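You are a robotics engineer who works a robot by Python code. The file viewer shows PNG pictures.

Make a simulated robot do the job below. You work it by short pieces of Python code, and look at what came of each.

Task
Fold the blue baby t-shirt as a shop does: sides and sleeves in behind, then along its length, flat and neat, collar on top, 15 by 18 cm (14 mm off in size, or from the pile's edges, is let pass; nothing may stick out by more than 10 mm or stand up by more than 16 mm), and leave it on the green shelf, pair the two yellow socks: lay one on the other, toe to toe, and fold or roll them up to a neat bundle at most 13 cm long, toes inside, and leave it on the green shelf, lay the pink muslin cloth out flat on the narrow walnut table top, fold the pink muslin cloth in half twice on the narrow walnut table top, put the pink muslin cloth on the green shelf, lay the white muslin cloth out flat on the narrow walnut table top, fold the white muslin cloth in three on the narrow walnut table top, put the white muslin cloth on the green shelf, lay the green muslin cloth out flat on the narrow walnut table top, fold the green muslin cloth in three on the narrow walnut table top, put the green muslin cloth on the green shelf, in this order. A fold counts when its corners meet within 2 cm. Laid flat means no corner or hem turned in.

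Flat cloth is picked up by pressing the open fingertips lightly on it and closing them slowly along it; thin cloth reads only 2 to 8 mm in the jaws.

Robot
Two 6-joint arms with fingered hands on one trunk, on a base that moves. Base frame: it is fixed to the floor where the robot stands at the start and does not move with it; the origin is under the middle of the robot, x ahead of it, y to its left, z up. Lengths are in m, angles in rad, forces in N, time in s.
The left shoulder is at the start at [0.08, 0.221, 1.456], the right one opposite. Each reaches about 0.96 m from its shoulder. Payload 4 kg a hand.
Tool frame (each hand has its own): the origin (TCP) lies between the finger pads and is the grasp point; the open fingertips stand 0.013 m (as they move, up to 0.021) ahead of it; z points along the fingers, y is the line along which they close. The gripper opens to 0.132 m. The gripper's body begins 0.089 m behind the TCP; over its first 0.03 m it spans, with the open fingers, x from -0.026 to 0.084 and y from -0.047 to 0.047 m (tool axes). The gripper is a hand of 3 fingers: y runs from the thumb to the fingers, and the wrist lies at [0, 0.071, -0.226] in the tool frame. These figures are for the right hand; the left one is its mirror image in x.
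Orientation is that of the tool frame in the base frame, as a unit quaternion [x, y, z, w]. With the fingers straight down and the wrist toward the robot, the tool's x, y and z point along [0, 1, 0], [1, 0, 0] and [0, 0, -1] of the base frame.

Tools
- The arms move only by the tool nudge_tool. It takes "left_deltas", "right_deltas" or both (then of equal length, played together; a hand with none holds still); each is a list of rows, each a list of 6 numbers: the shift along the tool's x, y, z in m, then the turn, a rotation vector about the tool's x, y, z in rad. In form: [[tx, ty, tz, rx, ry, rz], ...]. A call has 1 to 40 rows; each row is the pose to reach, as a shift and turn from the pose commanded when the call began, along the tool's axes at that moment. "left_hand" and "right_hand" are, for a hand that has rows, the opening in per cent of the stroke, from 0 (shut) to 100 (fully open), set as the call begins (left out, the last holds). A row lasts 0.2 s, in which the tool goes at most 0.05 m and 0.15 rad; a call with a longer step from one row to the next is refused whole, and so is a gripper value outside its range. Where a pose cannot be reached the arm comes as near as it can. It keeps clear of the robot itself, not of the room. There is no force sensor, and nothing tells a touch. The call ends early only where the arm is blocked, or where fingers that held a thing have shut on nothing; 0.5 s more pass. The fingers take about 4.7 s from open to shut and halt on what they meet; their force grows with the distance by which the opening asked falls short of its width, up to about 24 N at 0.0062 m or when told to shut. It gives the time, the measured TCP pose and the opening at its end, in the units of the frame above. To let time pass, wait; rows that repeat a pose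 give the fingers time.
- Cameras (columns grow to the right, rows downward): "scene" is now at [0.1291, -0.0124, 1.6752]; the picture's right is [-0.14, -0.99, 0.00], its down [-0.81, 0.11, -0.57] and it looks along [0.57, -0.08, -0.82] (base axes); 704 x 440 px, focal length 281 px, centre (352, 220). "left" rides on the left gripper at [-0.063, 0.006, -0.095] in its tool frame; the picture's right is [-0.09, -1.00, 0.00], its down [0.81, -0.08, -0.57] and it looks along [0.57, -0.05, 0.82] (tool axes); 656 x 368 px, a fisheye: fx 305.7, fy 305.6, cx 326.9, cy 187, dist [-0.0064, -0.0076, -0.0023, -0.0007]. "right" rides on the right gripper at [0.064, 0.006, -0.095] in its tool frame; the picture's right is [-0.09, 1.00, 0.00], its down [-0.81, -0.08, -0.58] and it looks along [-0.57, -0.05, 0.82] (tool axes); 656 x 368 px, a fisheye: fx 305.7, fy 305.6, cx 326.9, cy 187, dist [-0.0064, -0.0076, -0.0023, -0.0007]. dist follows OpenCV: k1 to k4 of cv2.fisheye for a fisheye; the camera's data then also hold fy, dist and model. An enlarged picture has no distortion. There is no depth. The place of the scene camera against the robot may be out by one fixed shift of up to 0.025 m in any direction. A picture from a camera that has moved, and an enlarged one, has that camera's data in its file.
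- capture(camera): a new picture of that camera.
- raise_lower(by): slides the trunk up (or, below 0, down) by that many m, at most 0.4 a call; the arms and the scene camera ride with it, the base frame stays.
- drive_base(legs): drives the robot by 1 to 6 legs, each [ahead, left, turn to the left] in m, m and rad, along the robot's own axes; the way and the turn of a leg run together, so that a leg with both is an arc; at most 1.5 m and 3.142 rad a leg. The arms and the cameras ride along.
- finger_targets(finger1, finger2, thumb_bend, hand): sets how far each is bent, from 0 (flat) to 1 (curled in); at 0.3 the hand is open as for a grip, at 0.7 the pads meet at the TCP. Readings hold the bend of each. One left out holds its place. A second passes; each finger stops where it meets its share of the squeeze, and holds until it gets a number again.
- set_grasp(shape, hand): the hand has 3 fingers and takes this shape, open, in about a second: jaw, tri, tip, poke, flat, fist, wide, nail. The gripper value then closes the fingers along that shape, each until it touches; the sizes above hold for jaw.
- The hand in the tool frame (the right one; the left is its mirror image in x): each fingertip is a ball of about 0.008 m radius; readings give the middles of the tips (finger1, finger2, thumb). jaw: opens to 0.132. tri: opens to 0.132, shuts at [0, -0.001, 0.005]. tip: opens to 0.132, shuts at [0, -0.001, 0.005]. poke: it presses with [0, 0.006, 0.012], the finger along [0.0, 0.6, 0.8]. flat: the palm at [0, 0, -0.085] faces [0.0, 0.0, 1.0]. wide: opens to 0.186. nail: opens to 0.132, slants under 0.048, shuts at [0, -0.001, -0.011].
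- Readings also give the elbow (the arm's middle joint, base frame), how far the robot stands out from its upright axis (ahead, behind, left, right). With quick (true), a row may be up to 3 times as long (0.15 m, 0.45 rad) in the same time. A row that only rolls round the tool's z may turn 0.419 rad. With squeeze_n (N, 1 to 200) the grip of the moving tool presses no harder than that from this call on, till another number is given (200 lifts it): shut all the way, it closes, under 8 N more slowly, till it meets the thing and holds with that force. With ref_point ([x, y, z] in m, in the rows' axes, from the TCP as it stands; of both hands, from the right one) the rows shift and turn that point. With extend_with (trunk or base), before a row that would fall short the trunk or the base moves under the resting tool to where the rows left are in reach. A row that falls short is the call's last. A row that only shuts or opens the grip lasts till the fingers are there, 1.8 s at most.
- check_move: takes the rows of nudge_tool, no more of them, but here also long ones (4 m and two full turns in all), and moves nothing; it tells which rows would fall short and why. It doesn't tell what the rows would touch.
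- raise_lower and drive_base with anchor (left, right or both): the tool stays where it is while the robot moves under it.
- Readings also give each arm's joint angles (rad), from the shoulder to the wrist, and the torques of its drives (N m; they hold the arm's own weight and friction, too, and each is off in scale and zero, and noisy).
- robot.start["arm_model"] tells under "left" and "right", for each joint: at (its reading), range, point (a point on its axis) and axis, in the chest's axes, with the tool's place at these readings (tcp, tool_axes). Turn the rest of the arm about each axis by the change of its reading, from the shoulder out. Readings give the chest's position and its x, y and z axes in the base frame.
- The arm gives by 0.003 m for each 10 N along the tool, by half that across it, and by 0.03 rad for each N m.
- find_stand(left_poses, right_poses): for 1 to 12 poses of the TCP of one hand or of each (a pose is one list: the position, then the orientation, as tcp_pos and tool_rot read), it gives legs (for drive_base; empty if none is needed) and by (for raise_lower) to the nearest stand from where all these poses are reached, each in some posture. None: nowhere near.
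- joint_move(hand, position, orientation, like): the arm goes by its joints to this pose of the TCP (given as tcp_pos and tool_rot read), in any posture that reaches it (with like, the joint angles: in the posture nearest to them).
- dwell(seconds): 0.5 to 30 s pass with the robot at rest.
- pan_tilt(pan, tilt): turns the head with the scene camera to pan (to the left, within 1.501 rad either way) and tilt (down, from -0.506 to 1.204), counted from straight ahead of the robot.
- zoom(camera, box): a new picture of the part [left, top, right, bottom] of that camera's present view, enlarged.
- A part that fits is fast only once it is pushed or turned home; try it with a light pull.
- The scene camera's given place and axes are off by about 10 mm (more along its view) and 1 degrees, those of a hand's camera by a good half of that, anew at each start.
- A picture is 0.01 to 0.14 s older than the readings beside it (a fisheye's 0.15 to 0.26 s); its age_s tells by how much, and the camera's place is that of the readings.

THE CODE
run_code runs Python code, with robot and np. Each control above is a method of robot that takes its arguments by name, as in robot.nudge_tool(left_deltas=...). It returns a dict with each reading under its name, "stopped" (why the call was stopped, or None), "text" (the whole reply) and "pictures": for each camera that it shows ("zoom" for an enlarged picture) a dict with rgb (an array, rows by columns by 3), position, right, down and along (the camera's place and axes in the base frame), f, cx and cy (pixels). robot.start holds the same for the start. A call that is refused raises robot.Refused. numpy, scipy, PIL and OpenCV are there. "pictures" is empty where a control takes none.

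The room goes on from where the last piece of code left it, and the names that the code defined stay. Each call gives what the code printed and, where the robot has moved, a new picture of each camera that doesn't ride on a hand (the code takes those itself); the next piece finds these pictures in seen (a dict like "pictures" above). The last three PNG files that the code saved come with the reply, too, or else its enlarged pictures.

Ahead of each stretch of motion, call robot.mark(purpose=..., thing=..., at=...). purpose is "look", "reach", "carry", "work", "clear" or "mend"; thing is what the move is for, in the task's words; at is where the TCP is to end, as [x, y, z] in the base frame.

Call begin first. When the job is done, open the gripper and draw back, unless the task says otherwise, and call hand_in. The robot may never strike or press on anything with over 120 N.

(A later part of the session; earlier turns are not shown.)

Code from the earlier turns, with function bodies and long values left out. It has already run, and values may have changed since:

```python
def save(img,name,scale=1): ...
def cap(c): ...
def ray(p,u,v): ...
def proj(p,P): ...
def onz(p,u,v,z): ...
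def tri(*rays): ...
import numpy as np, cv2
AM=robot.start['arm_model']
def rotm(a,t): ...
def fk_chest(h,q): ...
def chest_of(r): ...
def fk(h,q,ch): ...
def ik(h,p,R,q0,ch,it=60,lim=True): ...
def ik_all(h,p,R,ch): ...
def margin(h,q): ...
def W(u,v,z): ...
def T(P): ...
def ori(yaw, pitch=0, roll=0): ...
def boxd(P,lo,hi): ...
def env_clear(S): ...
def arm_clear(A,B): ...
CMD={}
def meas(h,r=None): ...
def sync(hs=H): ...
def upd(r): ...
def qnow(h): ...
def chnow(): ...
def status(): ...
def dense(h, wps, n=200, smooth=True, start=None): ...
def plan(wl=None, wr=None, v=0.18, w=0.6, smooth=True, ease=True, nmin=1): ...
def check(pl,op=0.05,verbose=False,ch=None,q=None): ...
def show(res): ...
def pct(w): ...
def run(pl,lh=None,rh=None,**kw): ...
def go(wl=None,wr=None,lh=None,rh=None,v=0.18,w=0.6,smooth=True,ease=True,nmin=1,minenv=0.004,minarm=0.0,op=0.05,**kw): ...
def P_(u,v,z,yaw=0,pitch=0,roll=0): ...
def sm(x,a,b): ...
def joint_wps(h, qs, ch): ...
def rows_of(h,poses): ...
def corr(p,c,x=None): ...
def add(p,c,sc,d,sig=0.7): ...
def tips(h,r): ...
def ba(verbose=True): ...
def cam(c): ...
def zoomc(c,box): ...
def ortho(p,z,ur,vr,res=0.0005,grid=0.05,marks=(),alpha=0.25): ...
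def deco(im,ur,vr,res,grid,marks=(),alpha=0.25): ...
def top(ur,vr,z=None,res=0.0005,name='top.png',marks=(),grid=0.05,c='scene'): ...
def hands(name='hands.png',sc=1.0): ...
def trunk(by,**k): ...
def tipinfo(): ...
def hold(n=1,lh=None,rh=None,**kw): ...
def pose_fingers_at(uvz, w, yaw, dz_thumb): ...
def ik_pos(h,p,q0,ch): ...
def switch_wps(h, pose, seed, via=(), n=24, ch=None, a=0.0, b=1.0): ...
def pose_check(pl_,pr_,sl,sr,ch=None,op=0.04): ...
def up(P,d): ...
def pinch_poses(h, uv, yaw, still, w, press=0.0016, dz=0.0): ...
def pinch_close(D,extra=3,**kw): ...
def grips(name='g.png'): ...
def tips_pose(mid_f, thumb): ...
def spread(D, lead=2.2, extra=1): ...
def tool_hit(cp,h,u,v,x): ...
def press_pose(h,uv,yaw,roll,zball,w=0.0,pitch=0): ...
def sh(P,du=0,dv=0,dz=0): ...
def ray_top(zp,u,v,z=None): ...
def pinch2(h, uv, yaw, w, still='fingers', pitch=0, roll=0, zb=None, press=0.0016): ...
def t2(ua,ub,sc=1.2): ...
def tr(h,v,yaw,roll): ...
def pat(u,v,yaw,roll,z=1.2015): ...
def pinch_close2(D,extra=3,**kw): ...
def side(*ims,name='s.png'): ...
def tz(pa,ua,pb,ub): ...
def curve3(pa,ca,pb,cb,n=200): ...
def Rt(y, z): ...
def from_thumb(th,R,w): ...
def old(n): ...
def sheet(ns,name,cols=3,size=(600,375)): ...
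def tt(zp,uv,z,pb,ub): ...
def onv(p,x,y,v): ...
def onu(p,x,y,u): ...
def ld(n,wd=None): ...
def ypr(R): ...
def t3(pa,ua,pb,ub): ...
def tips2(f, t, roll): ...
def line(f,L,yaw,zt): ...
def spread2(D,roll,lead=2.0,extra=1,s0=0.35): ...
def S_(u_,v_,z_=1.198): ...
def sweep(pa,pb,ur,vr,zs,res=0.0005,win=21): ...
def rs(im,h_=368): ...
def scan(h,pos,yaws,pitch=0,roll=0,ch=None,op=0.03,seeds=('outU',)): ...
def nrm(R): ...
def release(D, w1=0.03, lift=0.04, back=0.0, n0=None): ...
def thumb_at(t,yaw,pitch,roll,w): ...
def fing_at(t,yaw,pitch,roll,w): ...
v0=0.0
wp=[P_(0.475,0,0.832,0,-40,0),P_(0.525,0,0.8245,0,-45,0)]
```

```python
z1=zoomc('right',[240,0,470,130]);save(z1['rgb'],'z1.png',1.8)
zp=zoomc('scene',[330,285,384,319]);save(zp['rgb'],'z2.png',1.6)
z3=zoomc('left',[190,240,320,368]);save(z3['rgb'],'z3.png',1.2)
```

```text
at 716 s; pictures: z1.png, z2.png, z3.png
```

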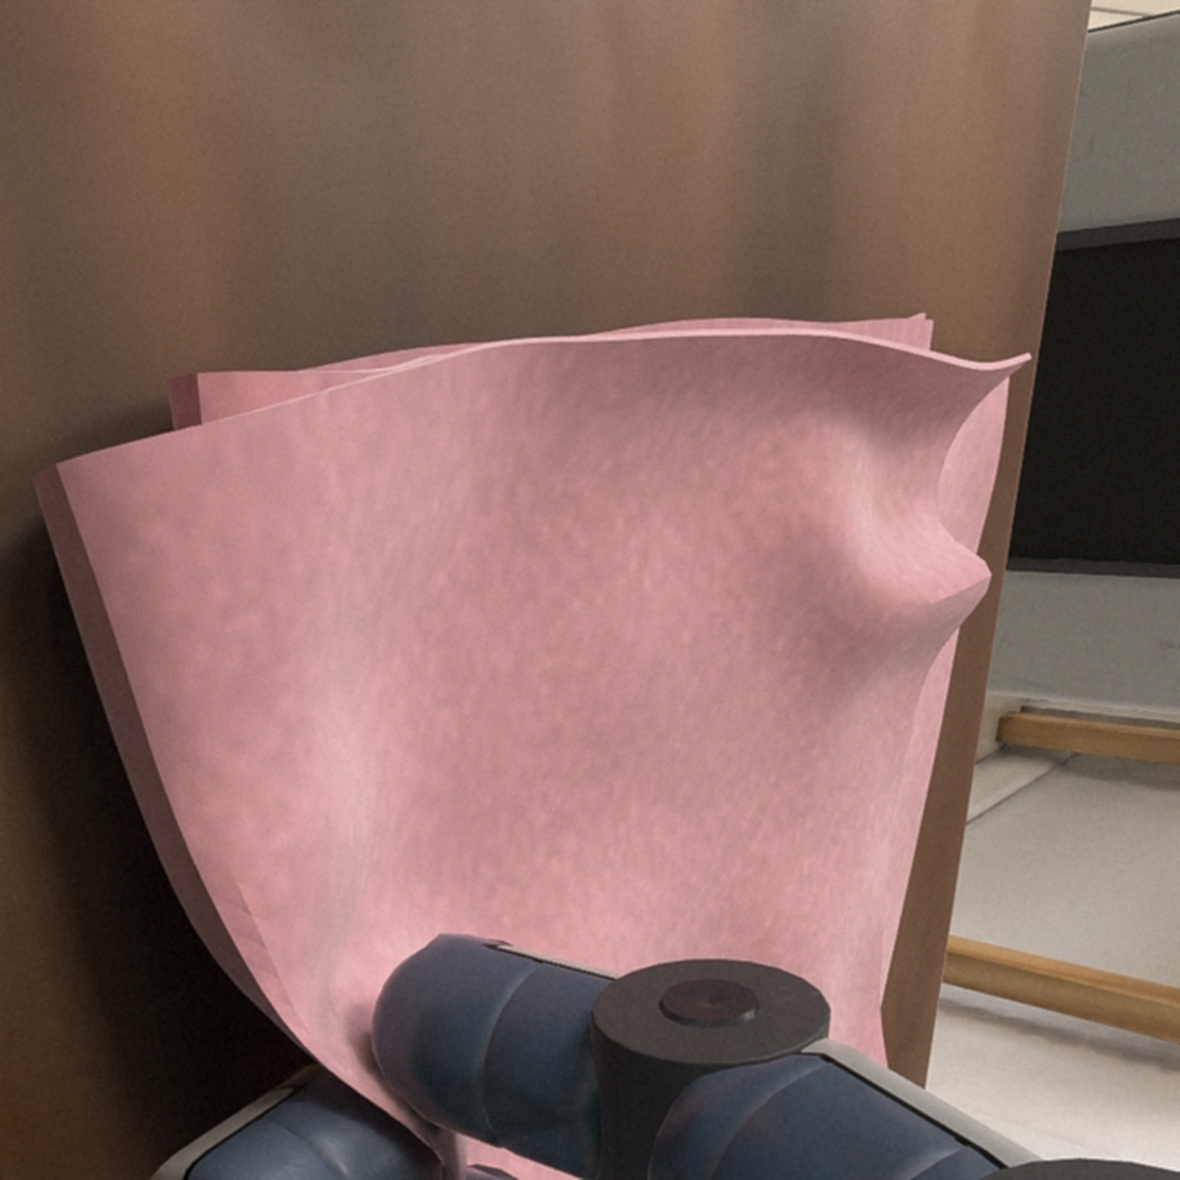

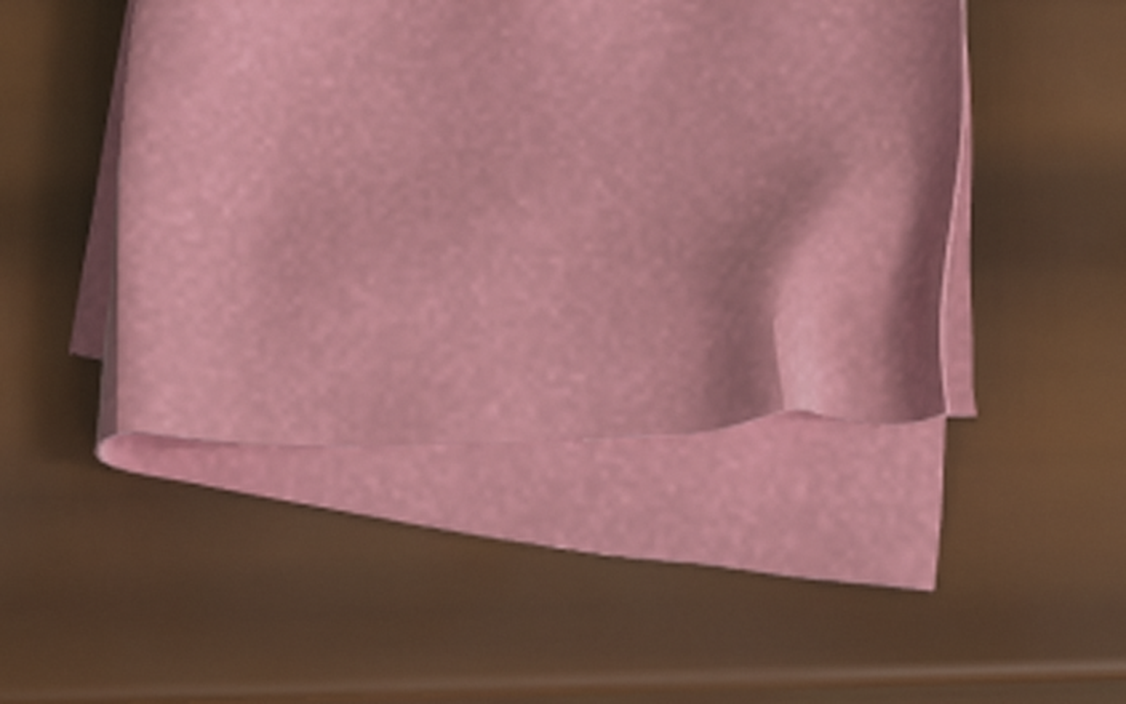

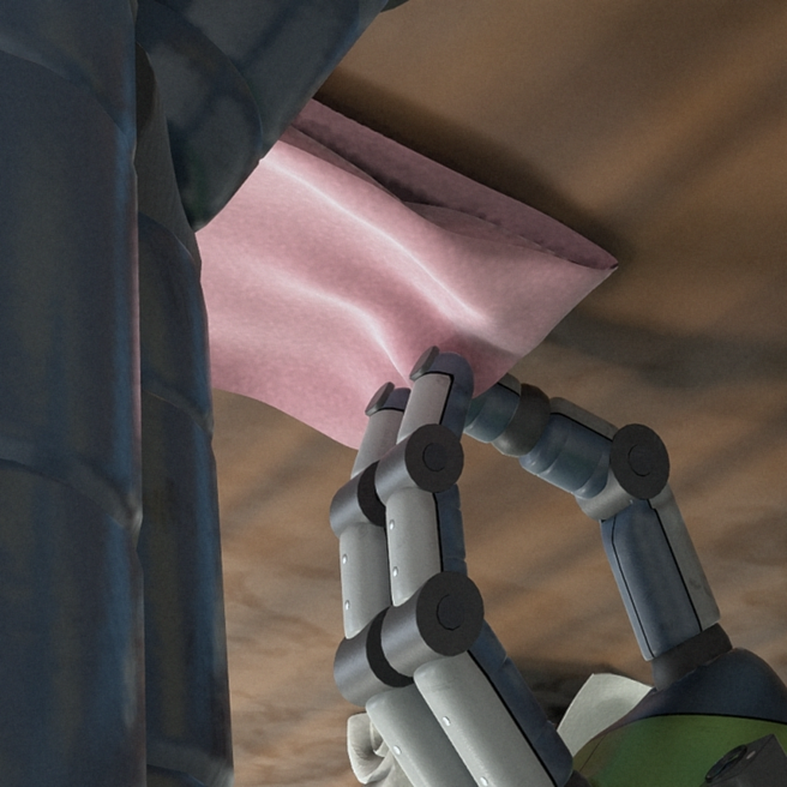

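```python
robot.mark(purpose='clear',thing='pink muslin cloth',at=W(0.562,0,0.85).tolist())
p0,R0=CMD['right'];y=R0[:,1]
wr=[(p0+y*0.008+W(0.003,0,0),R0),P_(0.540,0,0.834,0,-40,0),P_(0.562,0,0.842,0,-30,0),P_(0.568,-0.005,0.858,0,-24,0)]
wl=[P_(0.418,0.26,0.905,30,2,0),P_(0.412,0.17,0.89,22,7,0),P_(0.406,0.06,0.875,14,12,0),P_(0.402,-0.018,0.862,8,16,0)]
pl=plan(wl,wr,v=0.16,w=0.5);show(check(pl,0.022));show(check(pl,0.06))
print([ (np.round(T(p),3).tolist()) for p,R in pl['right']])
```

```text
{'ik': 0, 'mar': (0.23, 'right', 0, [-0.27, 0.62, 0.71, 0.03, -1.41, -2.77]), 'env': (0.005, 'thumb', 'table', 'right', 0), 'arm': (0.006, 'flange', 'fore', 12), 'jump': 0.11, 'N': 13} {'left': [-0.98, -0.12, 1.8, -0.84, -1.16, -1.98], 'right': [-0.29, 0.43, 1.2, -0.11, -1.37, -2.74]}
{'ik': 0, 'mar': (0.23, 'right', 0, [-0.27, 0.62, 0.71, 0.03, -1.41, -2.77]), 'env': (-0.004, 'thumb', 'table', 'right', 0), 'arm': (0.006, 'flange', 'fore', 12), 'jump': 0.11, 'N': 13} {'left': [-0.98, -0.12, 1.8, -0.84, -1.16, -1.98], 'right': [-0.29, 0.43, 1.2, -0.11, -1.37, -2.74]}
[[0.524, 0.0, 0.826], [0.523, 0.0, 0.829], [0.524, 0.0, 0.831], [0.529, 0.0, 0.832], [0.537, -0.0, 0.833], [0.543, 0.0, 0.835], [0.55, 0.0, 0.836], [0.556, 0.0, 0.838], [0.561, 0.0, 0.841], [0.564, -0.001, 0.845], [0.567, -0.003, 0.851], [0.568, -0.004, 0.856], [0.568, -0.005, 0.858]]
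at 716 s; pictures: none, as the robot has not moved
```

```python
robot.mark(purpose='clear',thing='pink muslin cloth',at=W(0.43,-0.035,0.865).tolist())
p0,R0=CMD['right'];y=R0[:,1]
wr=[(p0+y*0.008+W(0.003,0,0),R0),P_(0.540,0,0.834,0,-40,0),P_(0.560,0,0.843,0,-30,0),P_(0.555,-0.005,0.866,-1,-18,0),P_(0.50,-0.02,0.88,-3,-3,0),P_(0.425,-0.035,0.868,-5,12,0)]
pl=plan(None,wr,v=0.12,w=0.5)
pl['right']=[(p0+y*0.004,R0),(p0+y*0.007+W(0.001,0,0),R0)]+[q for q in pl['right'][2:]]
show(check(pl,0.022))
r=run(pl,None,0.022);status()
a,b=hands(sc=1.2)
zp=top((0.34,0.60),(-0.13,0.13),res=0.0004)
```

```text
{'ik': 0, 'mar': (0.23, 'right', 0, [-0.27, 0.6, 0.74, 0.03, -1.43, -2.77]), 'env': (0.006, 'thumb', 'table', 'right', 0), 'arm': (0.196, 'wrist', 'wrist', 9), 'jump': 0.17, 'N': 13} {'left': [0.05, -0.21, 2.1, -0.21, -1.23, -2.71], 'right': [-0.61, -0.29, 1.99, -0.69, -1.09, -2.19]}
Traceback (most recent call last):
  File "code324", line 7, in <module>
    r=run(pl,None,0.022);status()
Refused: row 3 steps farther than a row can; nothing moved
at 716 s; pictures: scene
```

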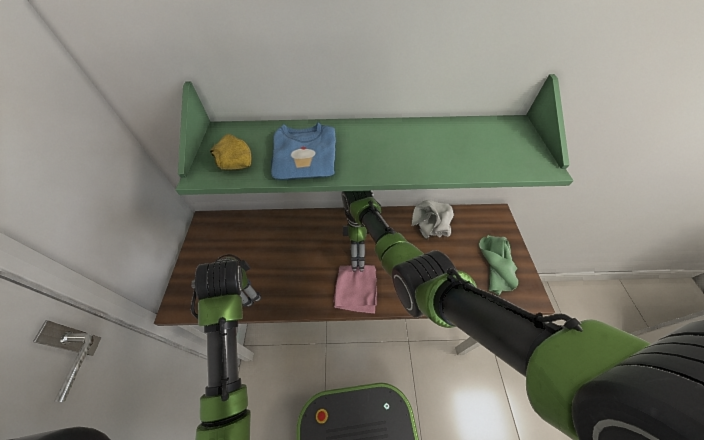

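```python
p0,R0=CMD['right'];y=R0[:,1];keep=CMD['right']
first=[(p0+y*0.004,R0),(p0+y*0.007+W(0.001,0,0),R0),(p0+y*0.009+W(0.003,0,0),R0)]
CMD['right']=first[-1]
pl=plan(None,wr[1:],v=0.12,w=0.5);CMD['right']=keep
pl['right']=first+pl['right']
show(check(pl,0.022))
r=run(pl,None,0.022);status()
a,b=hands(sc=1.2)
zp=top((0.34,0.60),(-0.13,0.13),res=0.0004)
```

```text
{'ik': 0, 'mar': (0.23, 'right', 0, [-0.27, 0.6, 0.74, 0.03, -1.43, -2.77]), 'env': (0.006, 'thumb', 'table', 'right', 0), 'arm': (0.196, 'wrist', 'wrist', 12), 'jump': 0.16, 'N': 16} {'left': [0.05, -0.21, 2.1, -0.21, -1.23, -2.71], 'right': [-0.61, -0.29, 1.99, -0.69, -1.09, -2.19]}
left uvz [0.4201 0.2988 0.9106] err mm [ 0.1 -1.2  0.6] rot err 0.006 w 0.0291 q [ 0.05 -0.2   2.1  -0.21 -1.23 -2.71]
right uvz [ 0.4259 -0.0353  0.8694] err mm [ 0.9 -0.3  1.4] rot err 0.007 w 0.0224 q [-0.62 -0.29  1.99 -0.7  -1.09 -2.19]
clock 720.0 chest z 1.4374 stopped None
at 720 s; pictures: scene, hands.png, top.png
```

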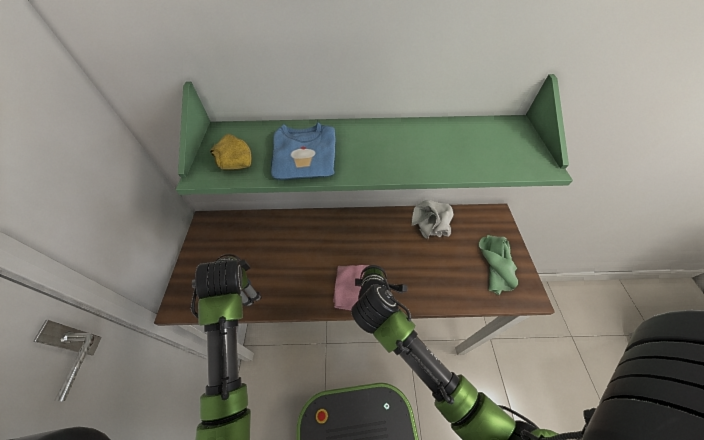

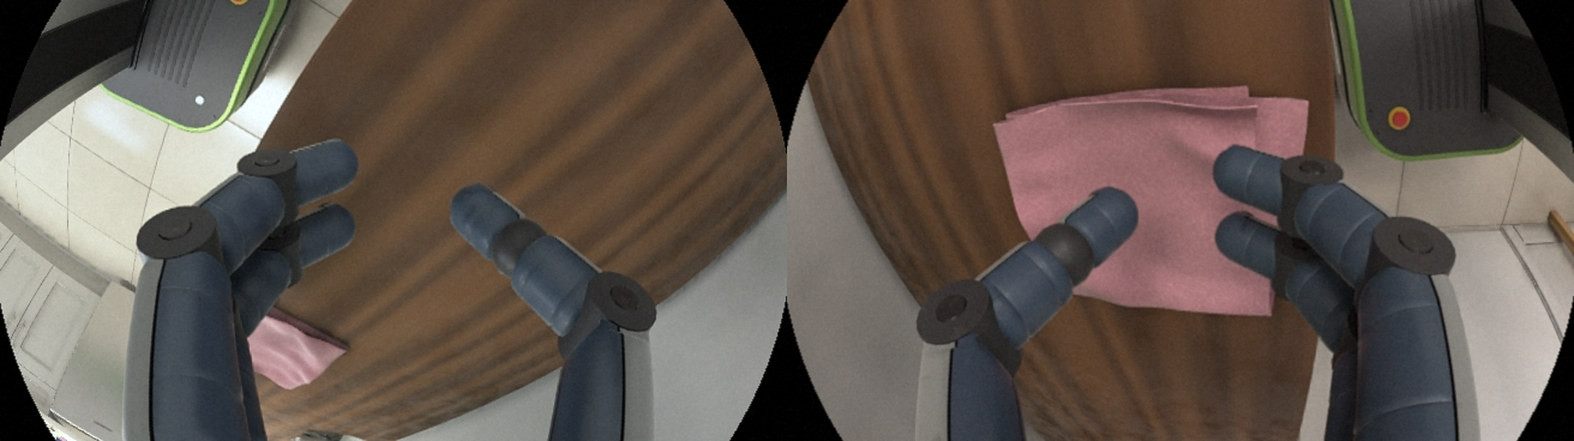

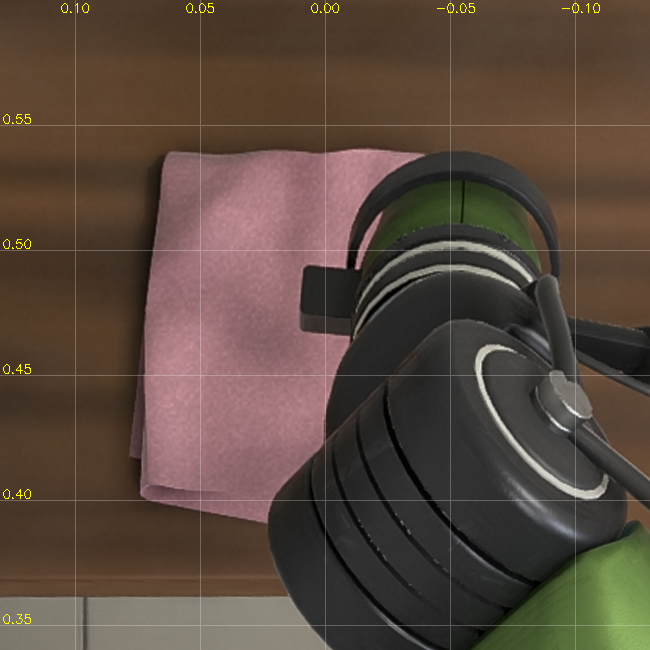

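```python
zr=zoomc('right',[160,50,450,290]);save(zr['rgb'],'zr.png',1.6)
im=ortho(zr,0.805,(0.36,0.56),(-0.08,0.09),res=0.00025,grid=0.02);save(im,'o.png')
print(zr['rgb'].shape)
```

```text
(656, 656, 3)
at 720 s; pictures: zr.png, o.png
```

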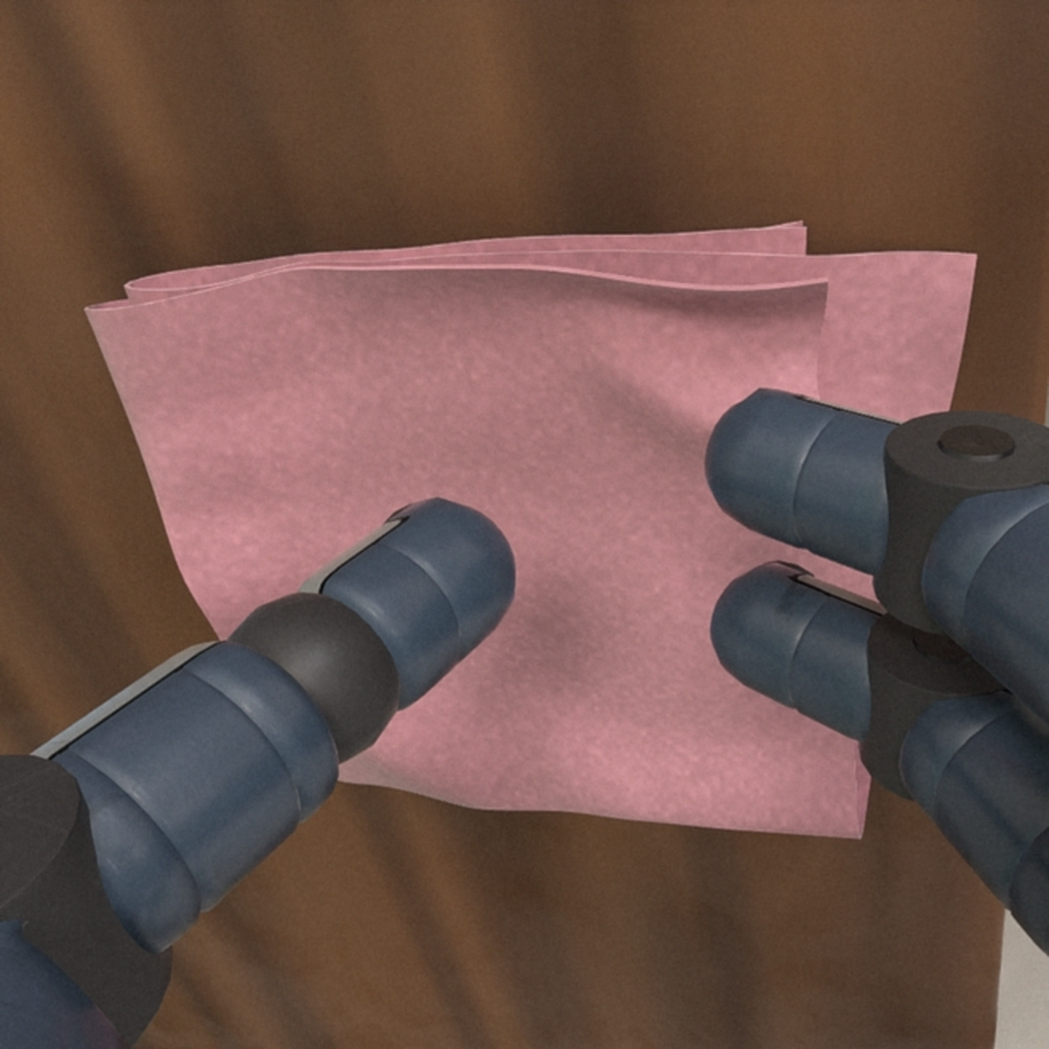

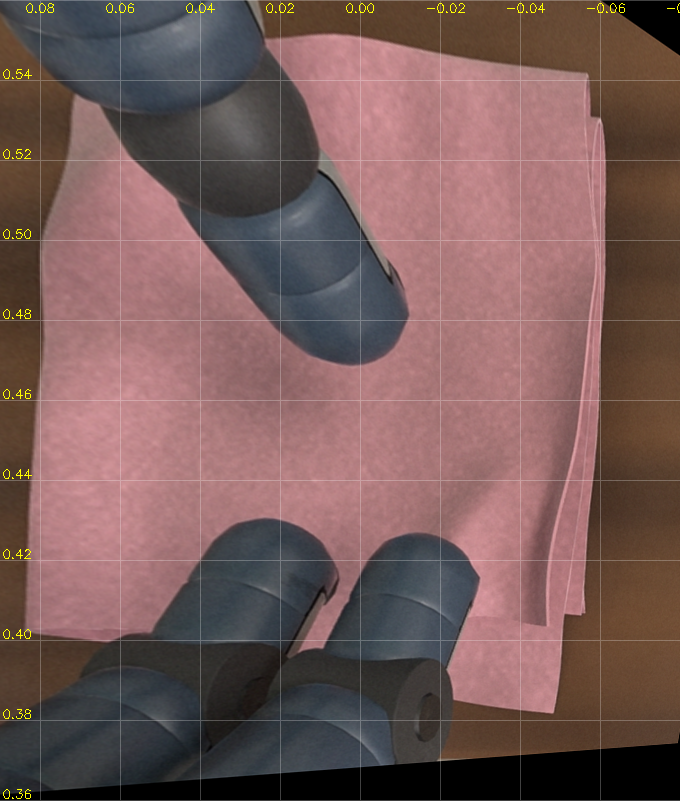

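```python
wv=0.055
A0=fing_at((0.3895,-0.030,0.8100),-9,15,0,wv);A1=fing_at((0.4065,-0.031,0.8106),-3,15,0,wv)
def balls(P,w):
    p,R=P;return [np.round(T(p+R@np.array(t)),4).tolist() for t in([0.012,w/2+0.008,0.005],[-0.012,w/2+0.008,0.005],[0,-w/2-0.009,0.004])]
print(balls(A0,wv),balls(A1,wv))
robot.mark(purpose='mend',thing='pink muslin cloth',at=A1[0].tolist())
r=go(None,[up(A0,0.022),up(A0,0.008)],rh=wv,v=0.06,nmin=7);status();tipinfo()
zr=zoomc('right',[160,0,520,290]);save(zr['rgb'],'zr.png',1.4)
```

```text
[[0.3882, -0.0419, 0.8096], [0.3918, -0.0182, 0.8106], [0.4584, -0.0413, 0.8295]] [[0.4064, -0.043, 0.8106], [0.4076, -0.019, 0.8109], [0.4762, -0.0348, 0.8303]]
left uvz [0.42   0.2987 0.9107] err mm [-0.  -1.3  0.7] rot err 0.006 w 0.0291 q [ 0.05 -0.2   2.1  -0.21 -1.23 -2.71]
right uvz [ 0.4229 -0.0359  0.8329] err mm [ 0.4 -0.2  0.9] rot err 0.005 w 0.0547 q [-0.66 -0.3   1.88 -0.83 -1.04 -1.97]
clock 721.7 chest z 1.4374 stopped None
left tips uvz [[0.3936, 0.297, 0.9049], [0.4071, 0.2759, 0.9061], [0.4412, 0.3114, 0.9072]] bend [0.61, 0.61, 0.61] tq [0.88, 5.72, -0.21, 8.89, -0.16, 0.54, -0.08]
right tips uvz [[0.3885, -0.042, 0.8188], [0.3922, -0.0184, 0.8193], [0.4583, -0.0413, 0.8392]] bend [0.53, 0.53, 0.54] tq [-1.78, 4.72, -0.26, 8.87, -0.83, 0.37, -0.06]
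at 722 s; pictures: scene, zr.png
```

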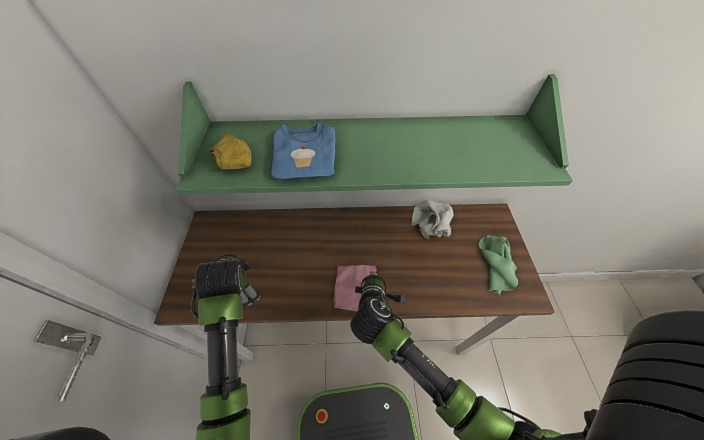

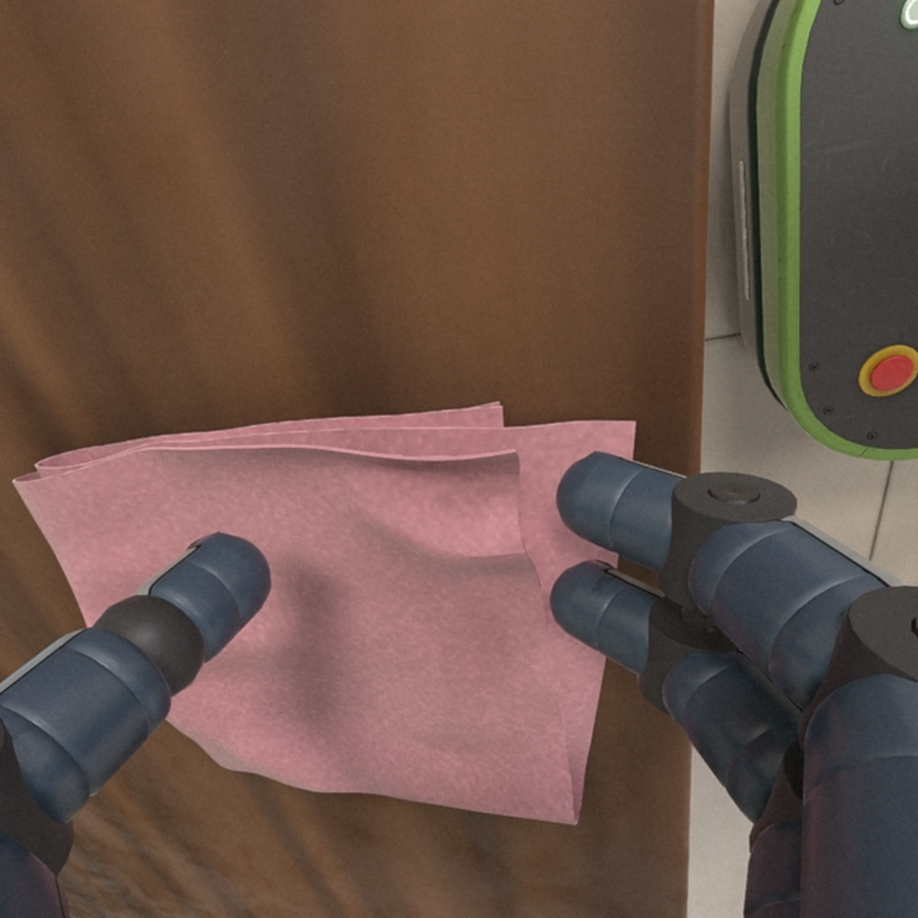

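```python
A0=fing_at((0.3885,-0.030,0.8098),-9,15,0,wv);A1=fing_at((0.4045,-0.031,0.8102),-3,15,0,wv)
pl=plan(None,[A0],v=0.04,nmin=2);pl['right'].append(A0);keep=CMD['right'];CMD['right']=A0
p2=plan(None,[A1],v=0.02,w=0.15);CMD['right']=keep;pl['right']+=p2['right']
show(check(pl,wv));r=run(pl);status();tipinfo()
zr=zoomc('right',[160,0,520,290]);save(zr['rgb'],'zr.png',1.4)
im=ortho(zr,0.805,(0.36,0.56),(-0.08,0.09),res=0.00025,grid=0.02);save(im,'o.png')
```

```text
{'ik': 0, 'mar': (0.71, 'right', 0, [-0.66, -0.29, 1.86, -0.84, -1.03, -1.95]), 'env': (0.013, 'fing', 'table', 'right', 1), 'arm': (0.204, 'fore', 'wrist', 0), 'jump': 0.03, 'N': 10} {'left': [0.05, -0.2, 2.1, -0.21, -1.23, -2.71], 'right': [-0.61, -0.27, 1.83, -0.78, -0.92, -2.09]}
left uvz [0.4199 0.2987 0.9107] err mm [-0.1 -1.3  0.7] rot err 0.006 w 0.0291 q [ 0.05 -0.2   2.1  -0.21 -1.23 -2.71]
right uvz [ 0.4386 -0.0336  0.8252] err mm [ 0.6 -0.7  0.9] rot err 0.003 w 0.0547 q [-0.61 -0.28  1.84 -0.79 -0.93 -2.09]
clock 724.3 chest z 1.4374 stopped None
left tips uvz [[0.3935, 0.297, 0.9049], [0.407, 0.2759, 0.9061], [0.4411, 0.3114, 0.9072]] bend [0.61, 0.61, 0.61] tq [0.73, 5.7, -0.2, 8.73, -0.19, 0.54, -0.08]
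right tips uvz [[0.405, -0.0435, 0.8112], [0.4058, -0.0193, 0.8112], [0.4743, -0.0354, 0.8317]] bend [0.53, 0.53, 0.54] tq [-0.69, 5.62, -0.22, 9.13, -0.55, 0.26, -0.16]
at 724 s; pictures: scene, zr.png, o.png
```

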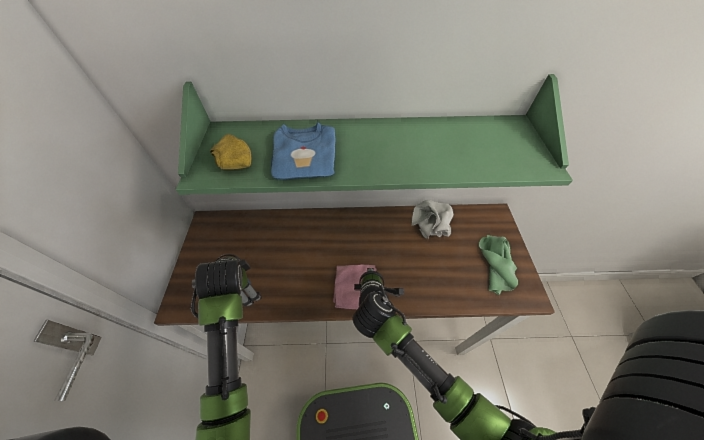

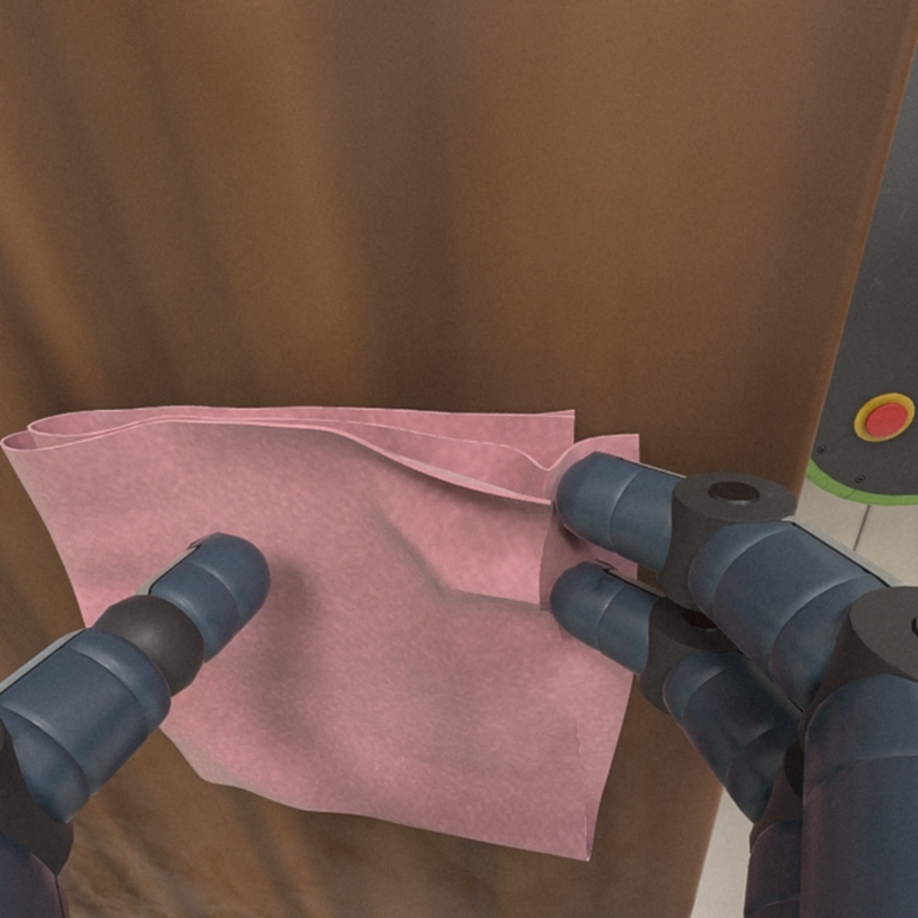

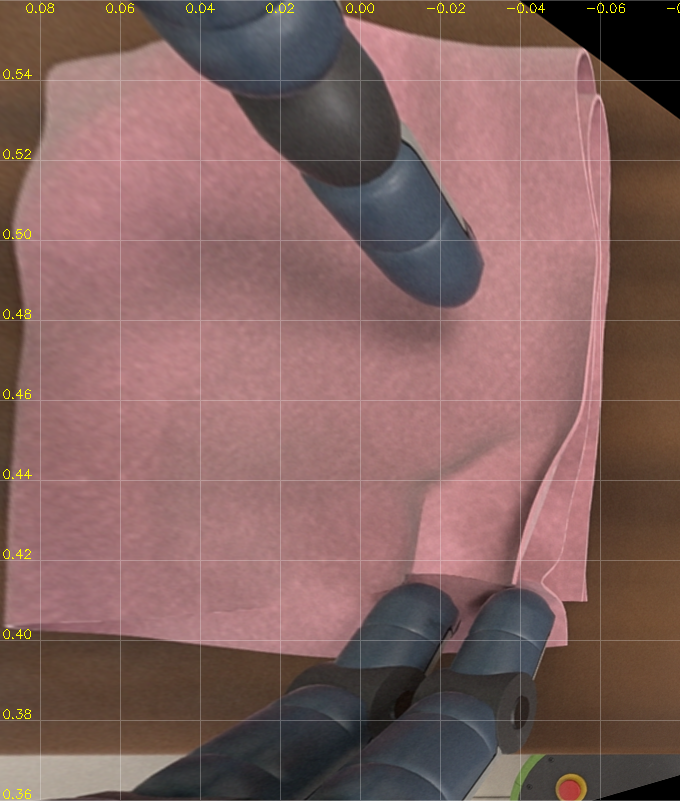

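```python
robot.mark(purpose='clear',thing='pink muslin cloth',at=W(0.43,-0.04,0.86).tolist())
za=zr
r=go(None,[fing_at((0.4035,-0.031,0.818),-3,15,0,wv),fing_at((0.392,-0.036,0.845),-4,18,0,wv)],v=0.05);status()
zr=zoomc('right',[160,0,520,290]);save(zr['rgb'],'zr.png',1.4)
im=ortho(zr,0.805,(0.36,0.56),(-0.08,0.09),res=0.00025,grid=0.02);save(im,'o.png')
```

```text
left uvz [0.4199 0.2987 0.9107] err mm [-0.1 -1.3  0.7] rot err 0.006 w 0.0291 q [ 0.05 -0.2   2.1  -0.21 -1.23 -2.71]
right uvz [ 0.4253 -0.0389  0.8616] err mm [ 0.7 -0.4  0.7] rot err 0.002 w 0.0547 q [-0.66 -0.34  1.97 -0.83 -1.   -2.06]
clock 726.0 chest z 1.4374 stopped None
at 726 s; pictures: scene, zr.png, o.png
```

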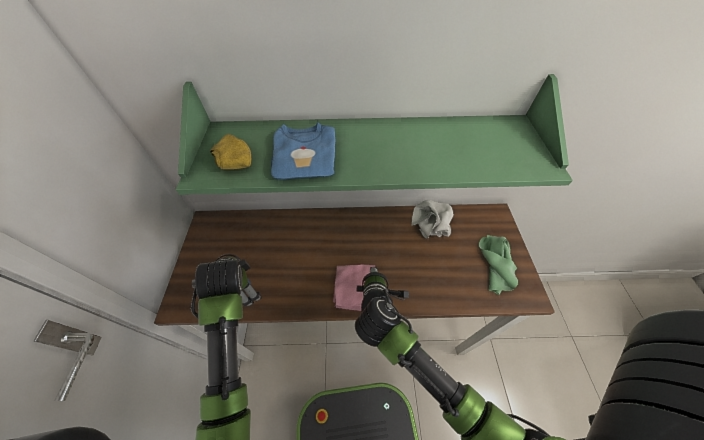

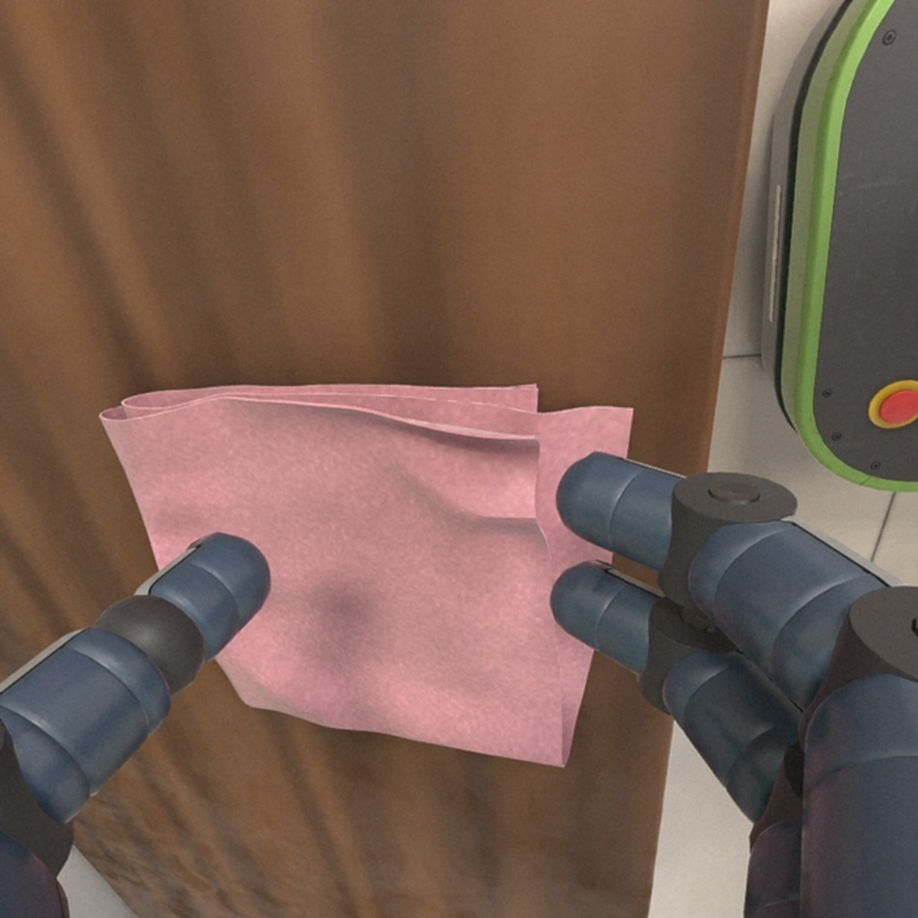

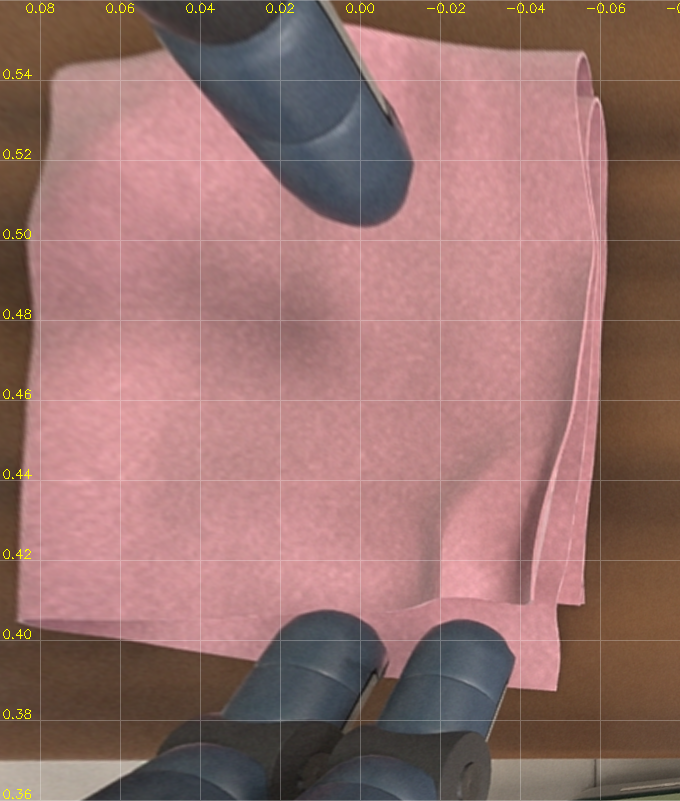

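```python
B0=fing_at((0.417,-0.020,0.8185),-3,15,0,wv);B1=fing_at((0.405,-0.020,0.818),-5,15,0,wv)
robot.mark(purpose='mend',thing='pink muslin cloth',at=B1[0].tolist())
pl=plan(None,[up(B0,0.014),B0],v=0.05);keep=CMD['right'];CMD['right']=B0
p2=plan(None,[B1],v=0.025,w=0.15);CMD['right']=keep;pl['right']+=p2['right']
show(check(pl,wv));r=run(pl);status();tipinfo()
zr=zoomc('right',[160,0,520,290]);save(zr['rgb'],'zr.png',1.4)
im=ortho(zr,0.805,(0.36,0.56),(-0.08,0.09),res=0.00025,grid=0.02);save(im,'o.png')
```

```text
{'ik': 0, 'mar': (0.61, 'right', 0, [-0.65, -0.32, 1.96, -0.82, -0.99, -2.07]), 'env': (0.022, 'fing', 'table', 'right', 6), 'arm': (0.195, 'fore', 'wrist', 3), 'jump': 0.03, 'N': 12} {'left': [0.05, -0.2, 2.1, -0.21, -1.23, -2.71], 'right': [-0.64, -0.25, 1.83, -0.8, -0.98, -2.05]}
left uvz [0.42   0.2987 0.9106] err mm [-0.  -1.3  0.6] rot err 0.006 w 0.0291 q [ 0.05 -0.2   2.1  -0.21 -1.23 -2.71]
right uvz [ 0.4388 -0.0236  0.8323] err mm [ 0.4 -0.5  0.2] rot err 0.004 w 0.0547 q [-0.64 -0.26  1.84 -0.81 -0.99 -2.04]
clock 728.8 chest z 1.4374 stopped None
left tips uvz [[0.3936, 0.297, 0.9048], [0.4071, 0.2759, 0.906], [0.4412, 0.3114, 0.9071]] bend [0.61, 0.61, 0.61] tq [0.77, 5.73, -0.17, 8.97, -0.16, 0.52, -0.07]
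right tips uvz [[0.4049, -0.0323, 0.8181], [0.4065, -0.0081, 0.8183], [0.4744, -0.0266, 0.8389]] bend [0.53, 0.53, 0.54] tq [-0.44, 4.91, -0.02, 9.45, -0.62, 0.42, -0.13]
at 729 s; pictures: scene, zr.png, o.png
```

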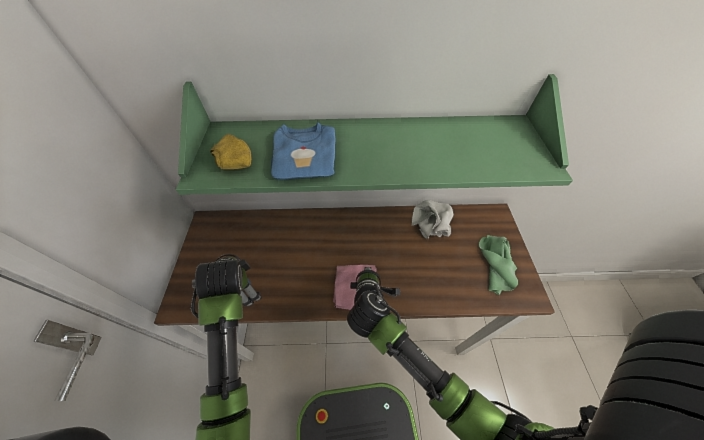

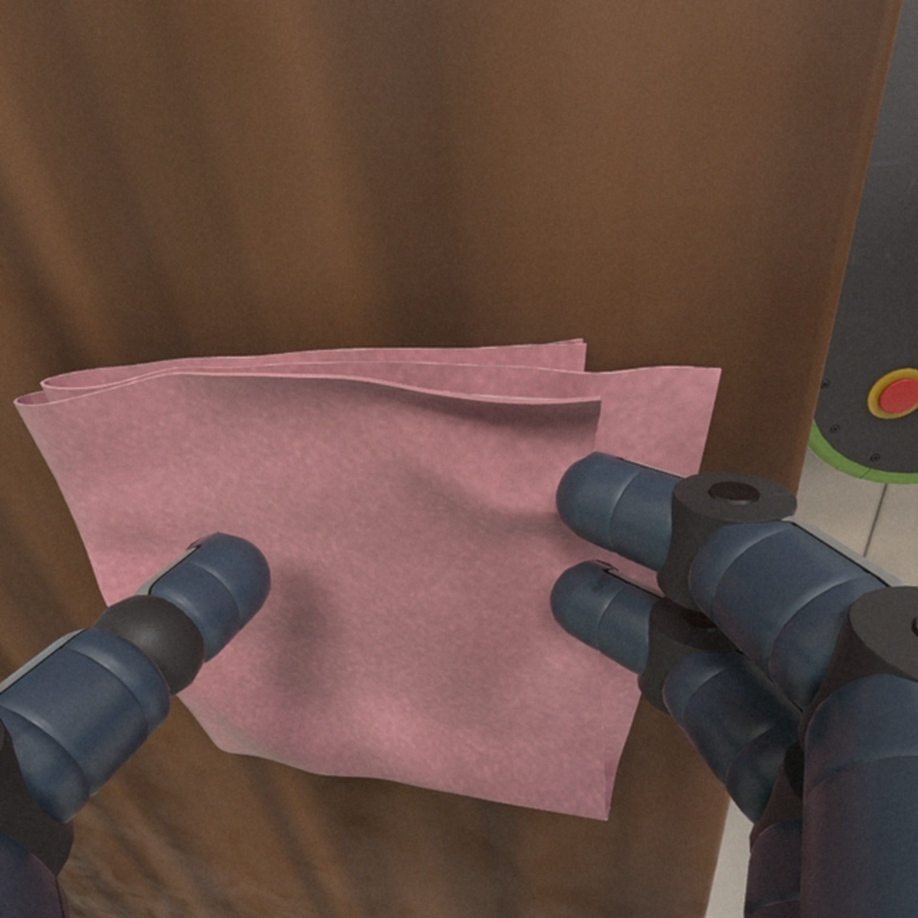

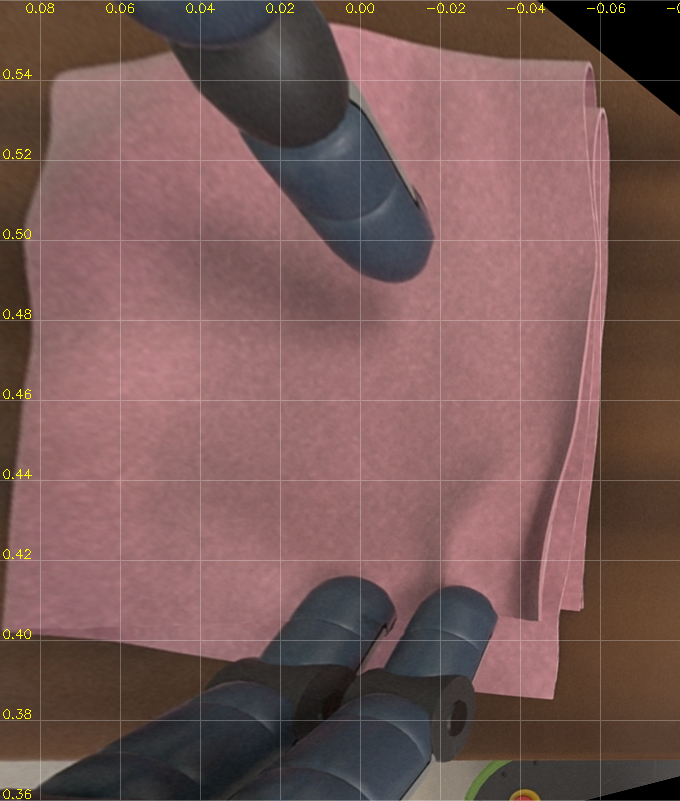

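```python
an=np.radians(-9);dv=np.array([np.cos(an),np.sin(an),0])
f0=np.array([0.3910,-0.028,0.8097]);t0=f0+dv*0.030;t0[2]=0.8108
t1=f0+dv*0.0172;t1[2]=0.8106
Y0,w0=tips2(f0,t0,0);Y1,w1=tips2(f0,t1,0);print(w0,w1,ypr(Y0[1]),balls(Y0,w0),balls(Y1,w1))
robot.mark(purpose='mend',thing='pink muslin cloth',at=Y1[0].tolist())
r=go(None,[(Y0[0]+W(0.012,0,0.024),ori(-7,9,0)),up(Y0,0.016)],rh=w0,v=0.03,w=0.2,nmin=8);status();tipinfo()
zr=zoomc('right',[160,0,520,290]);save(zr['rgb'],'zr.png',1.4)
im=ortho(zr,0.805,(0.36,0.56),(-0.08,0.09),res=0.00025,grid=0.02,marks=[b[:2] for b in balls(Y0,w0)]);save(im,'o.png')
```

```text
0.01302015989297858 0.00022353041626477221 [-9.   0.2 -0. ] [[0.3891, -0.0399, 0.8097], [0.3929, -0.0161, 0.8097], [0.4206, -0.0327, 0.8108]] [[0.3891, -0.0399, 0.8097], [0.3929, -0.0161, 0.8097], [0.408, -0.0307, 0.8106]]
left uvz [0.42   0.2988 0.9106] err mm [-0.  -1.2  0.6] rot err 0.006 w 0.0291 q [ 0.05 -0.2   2.1  -0.21 -1.23 -2.71]
right uvz [ 0.4059 -0.0305  0.8312] err mm [ 0.6 -0.2  0.5] rot err 0.005 w 0.0123 q [-0.58 -0.22  1.88 -0.55 -1.21 -2.21]
clock 731.3 chest z 1.4374 stopped None
left tips uvz [[0.3936, 0.2971, 0.9048], [0.4071, 0.276, 0.906], [0.4411, 0.3115, 0.9071]] bend [0.61, 0.61, 0.61] tq [0.8, 6.2, -0.16, 8.62, -0.17, 0.55, -0.08]
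right tips uvz [[0.3903, -0.0395, 0.8258], [0.3941, -0.0166, 0.8264], [0.4211, -0.0333, 0.8272]] bend [0.66, 0.66, 0.66] tq [-0.41, 6.34, -0.12, 8.36, -0.32, 0.24, -0.13]
at 731 s; pictures: scene, zr.png, o.png
```

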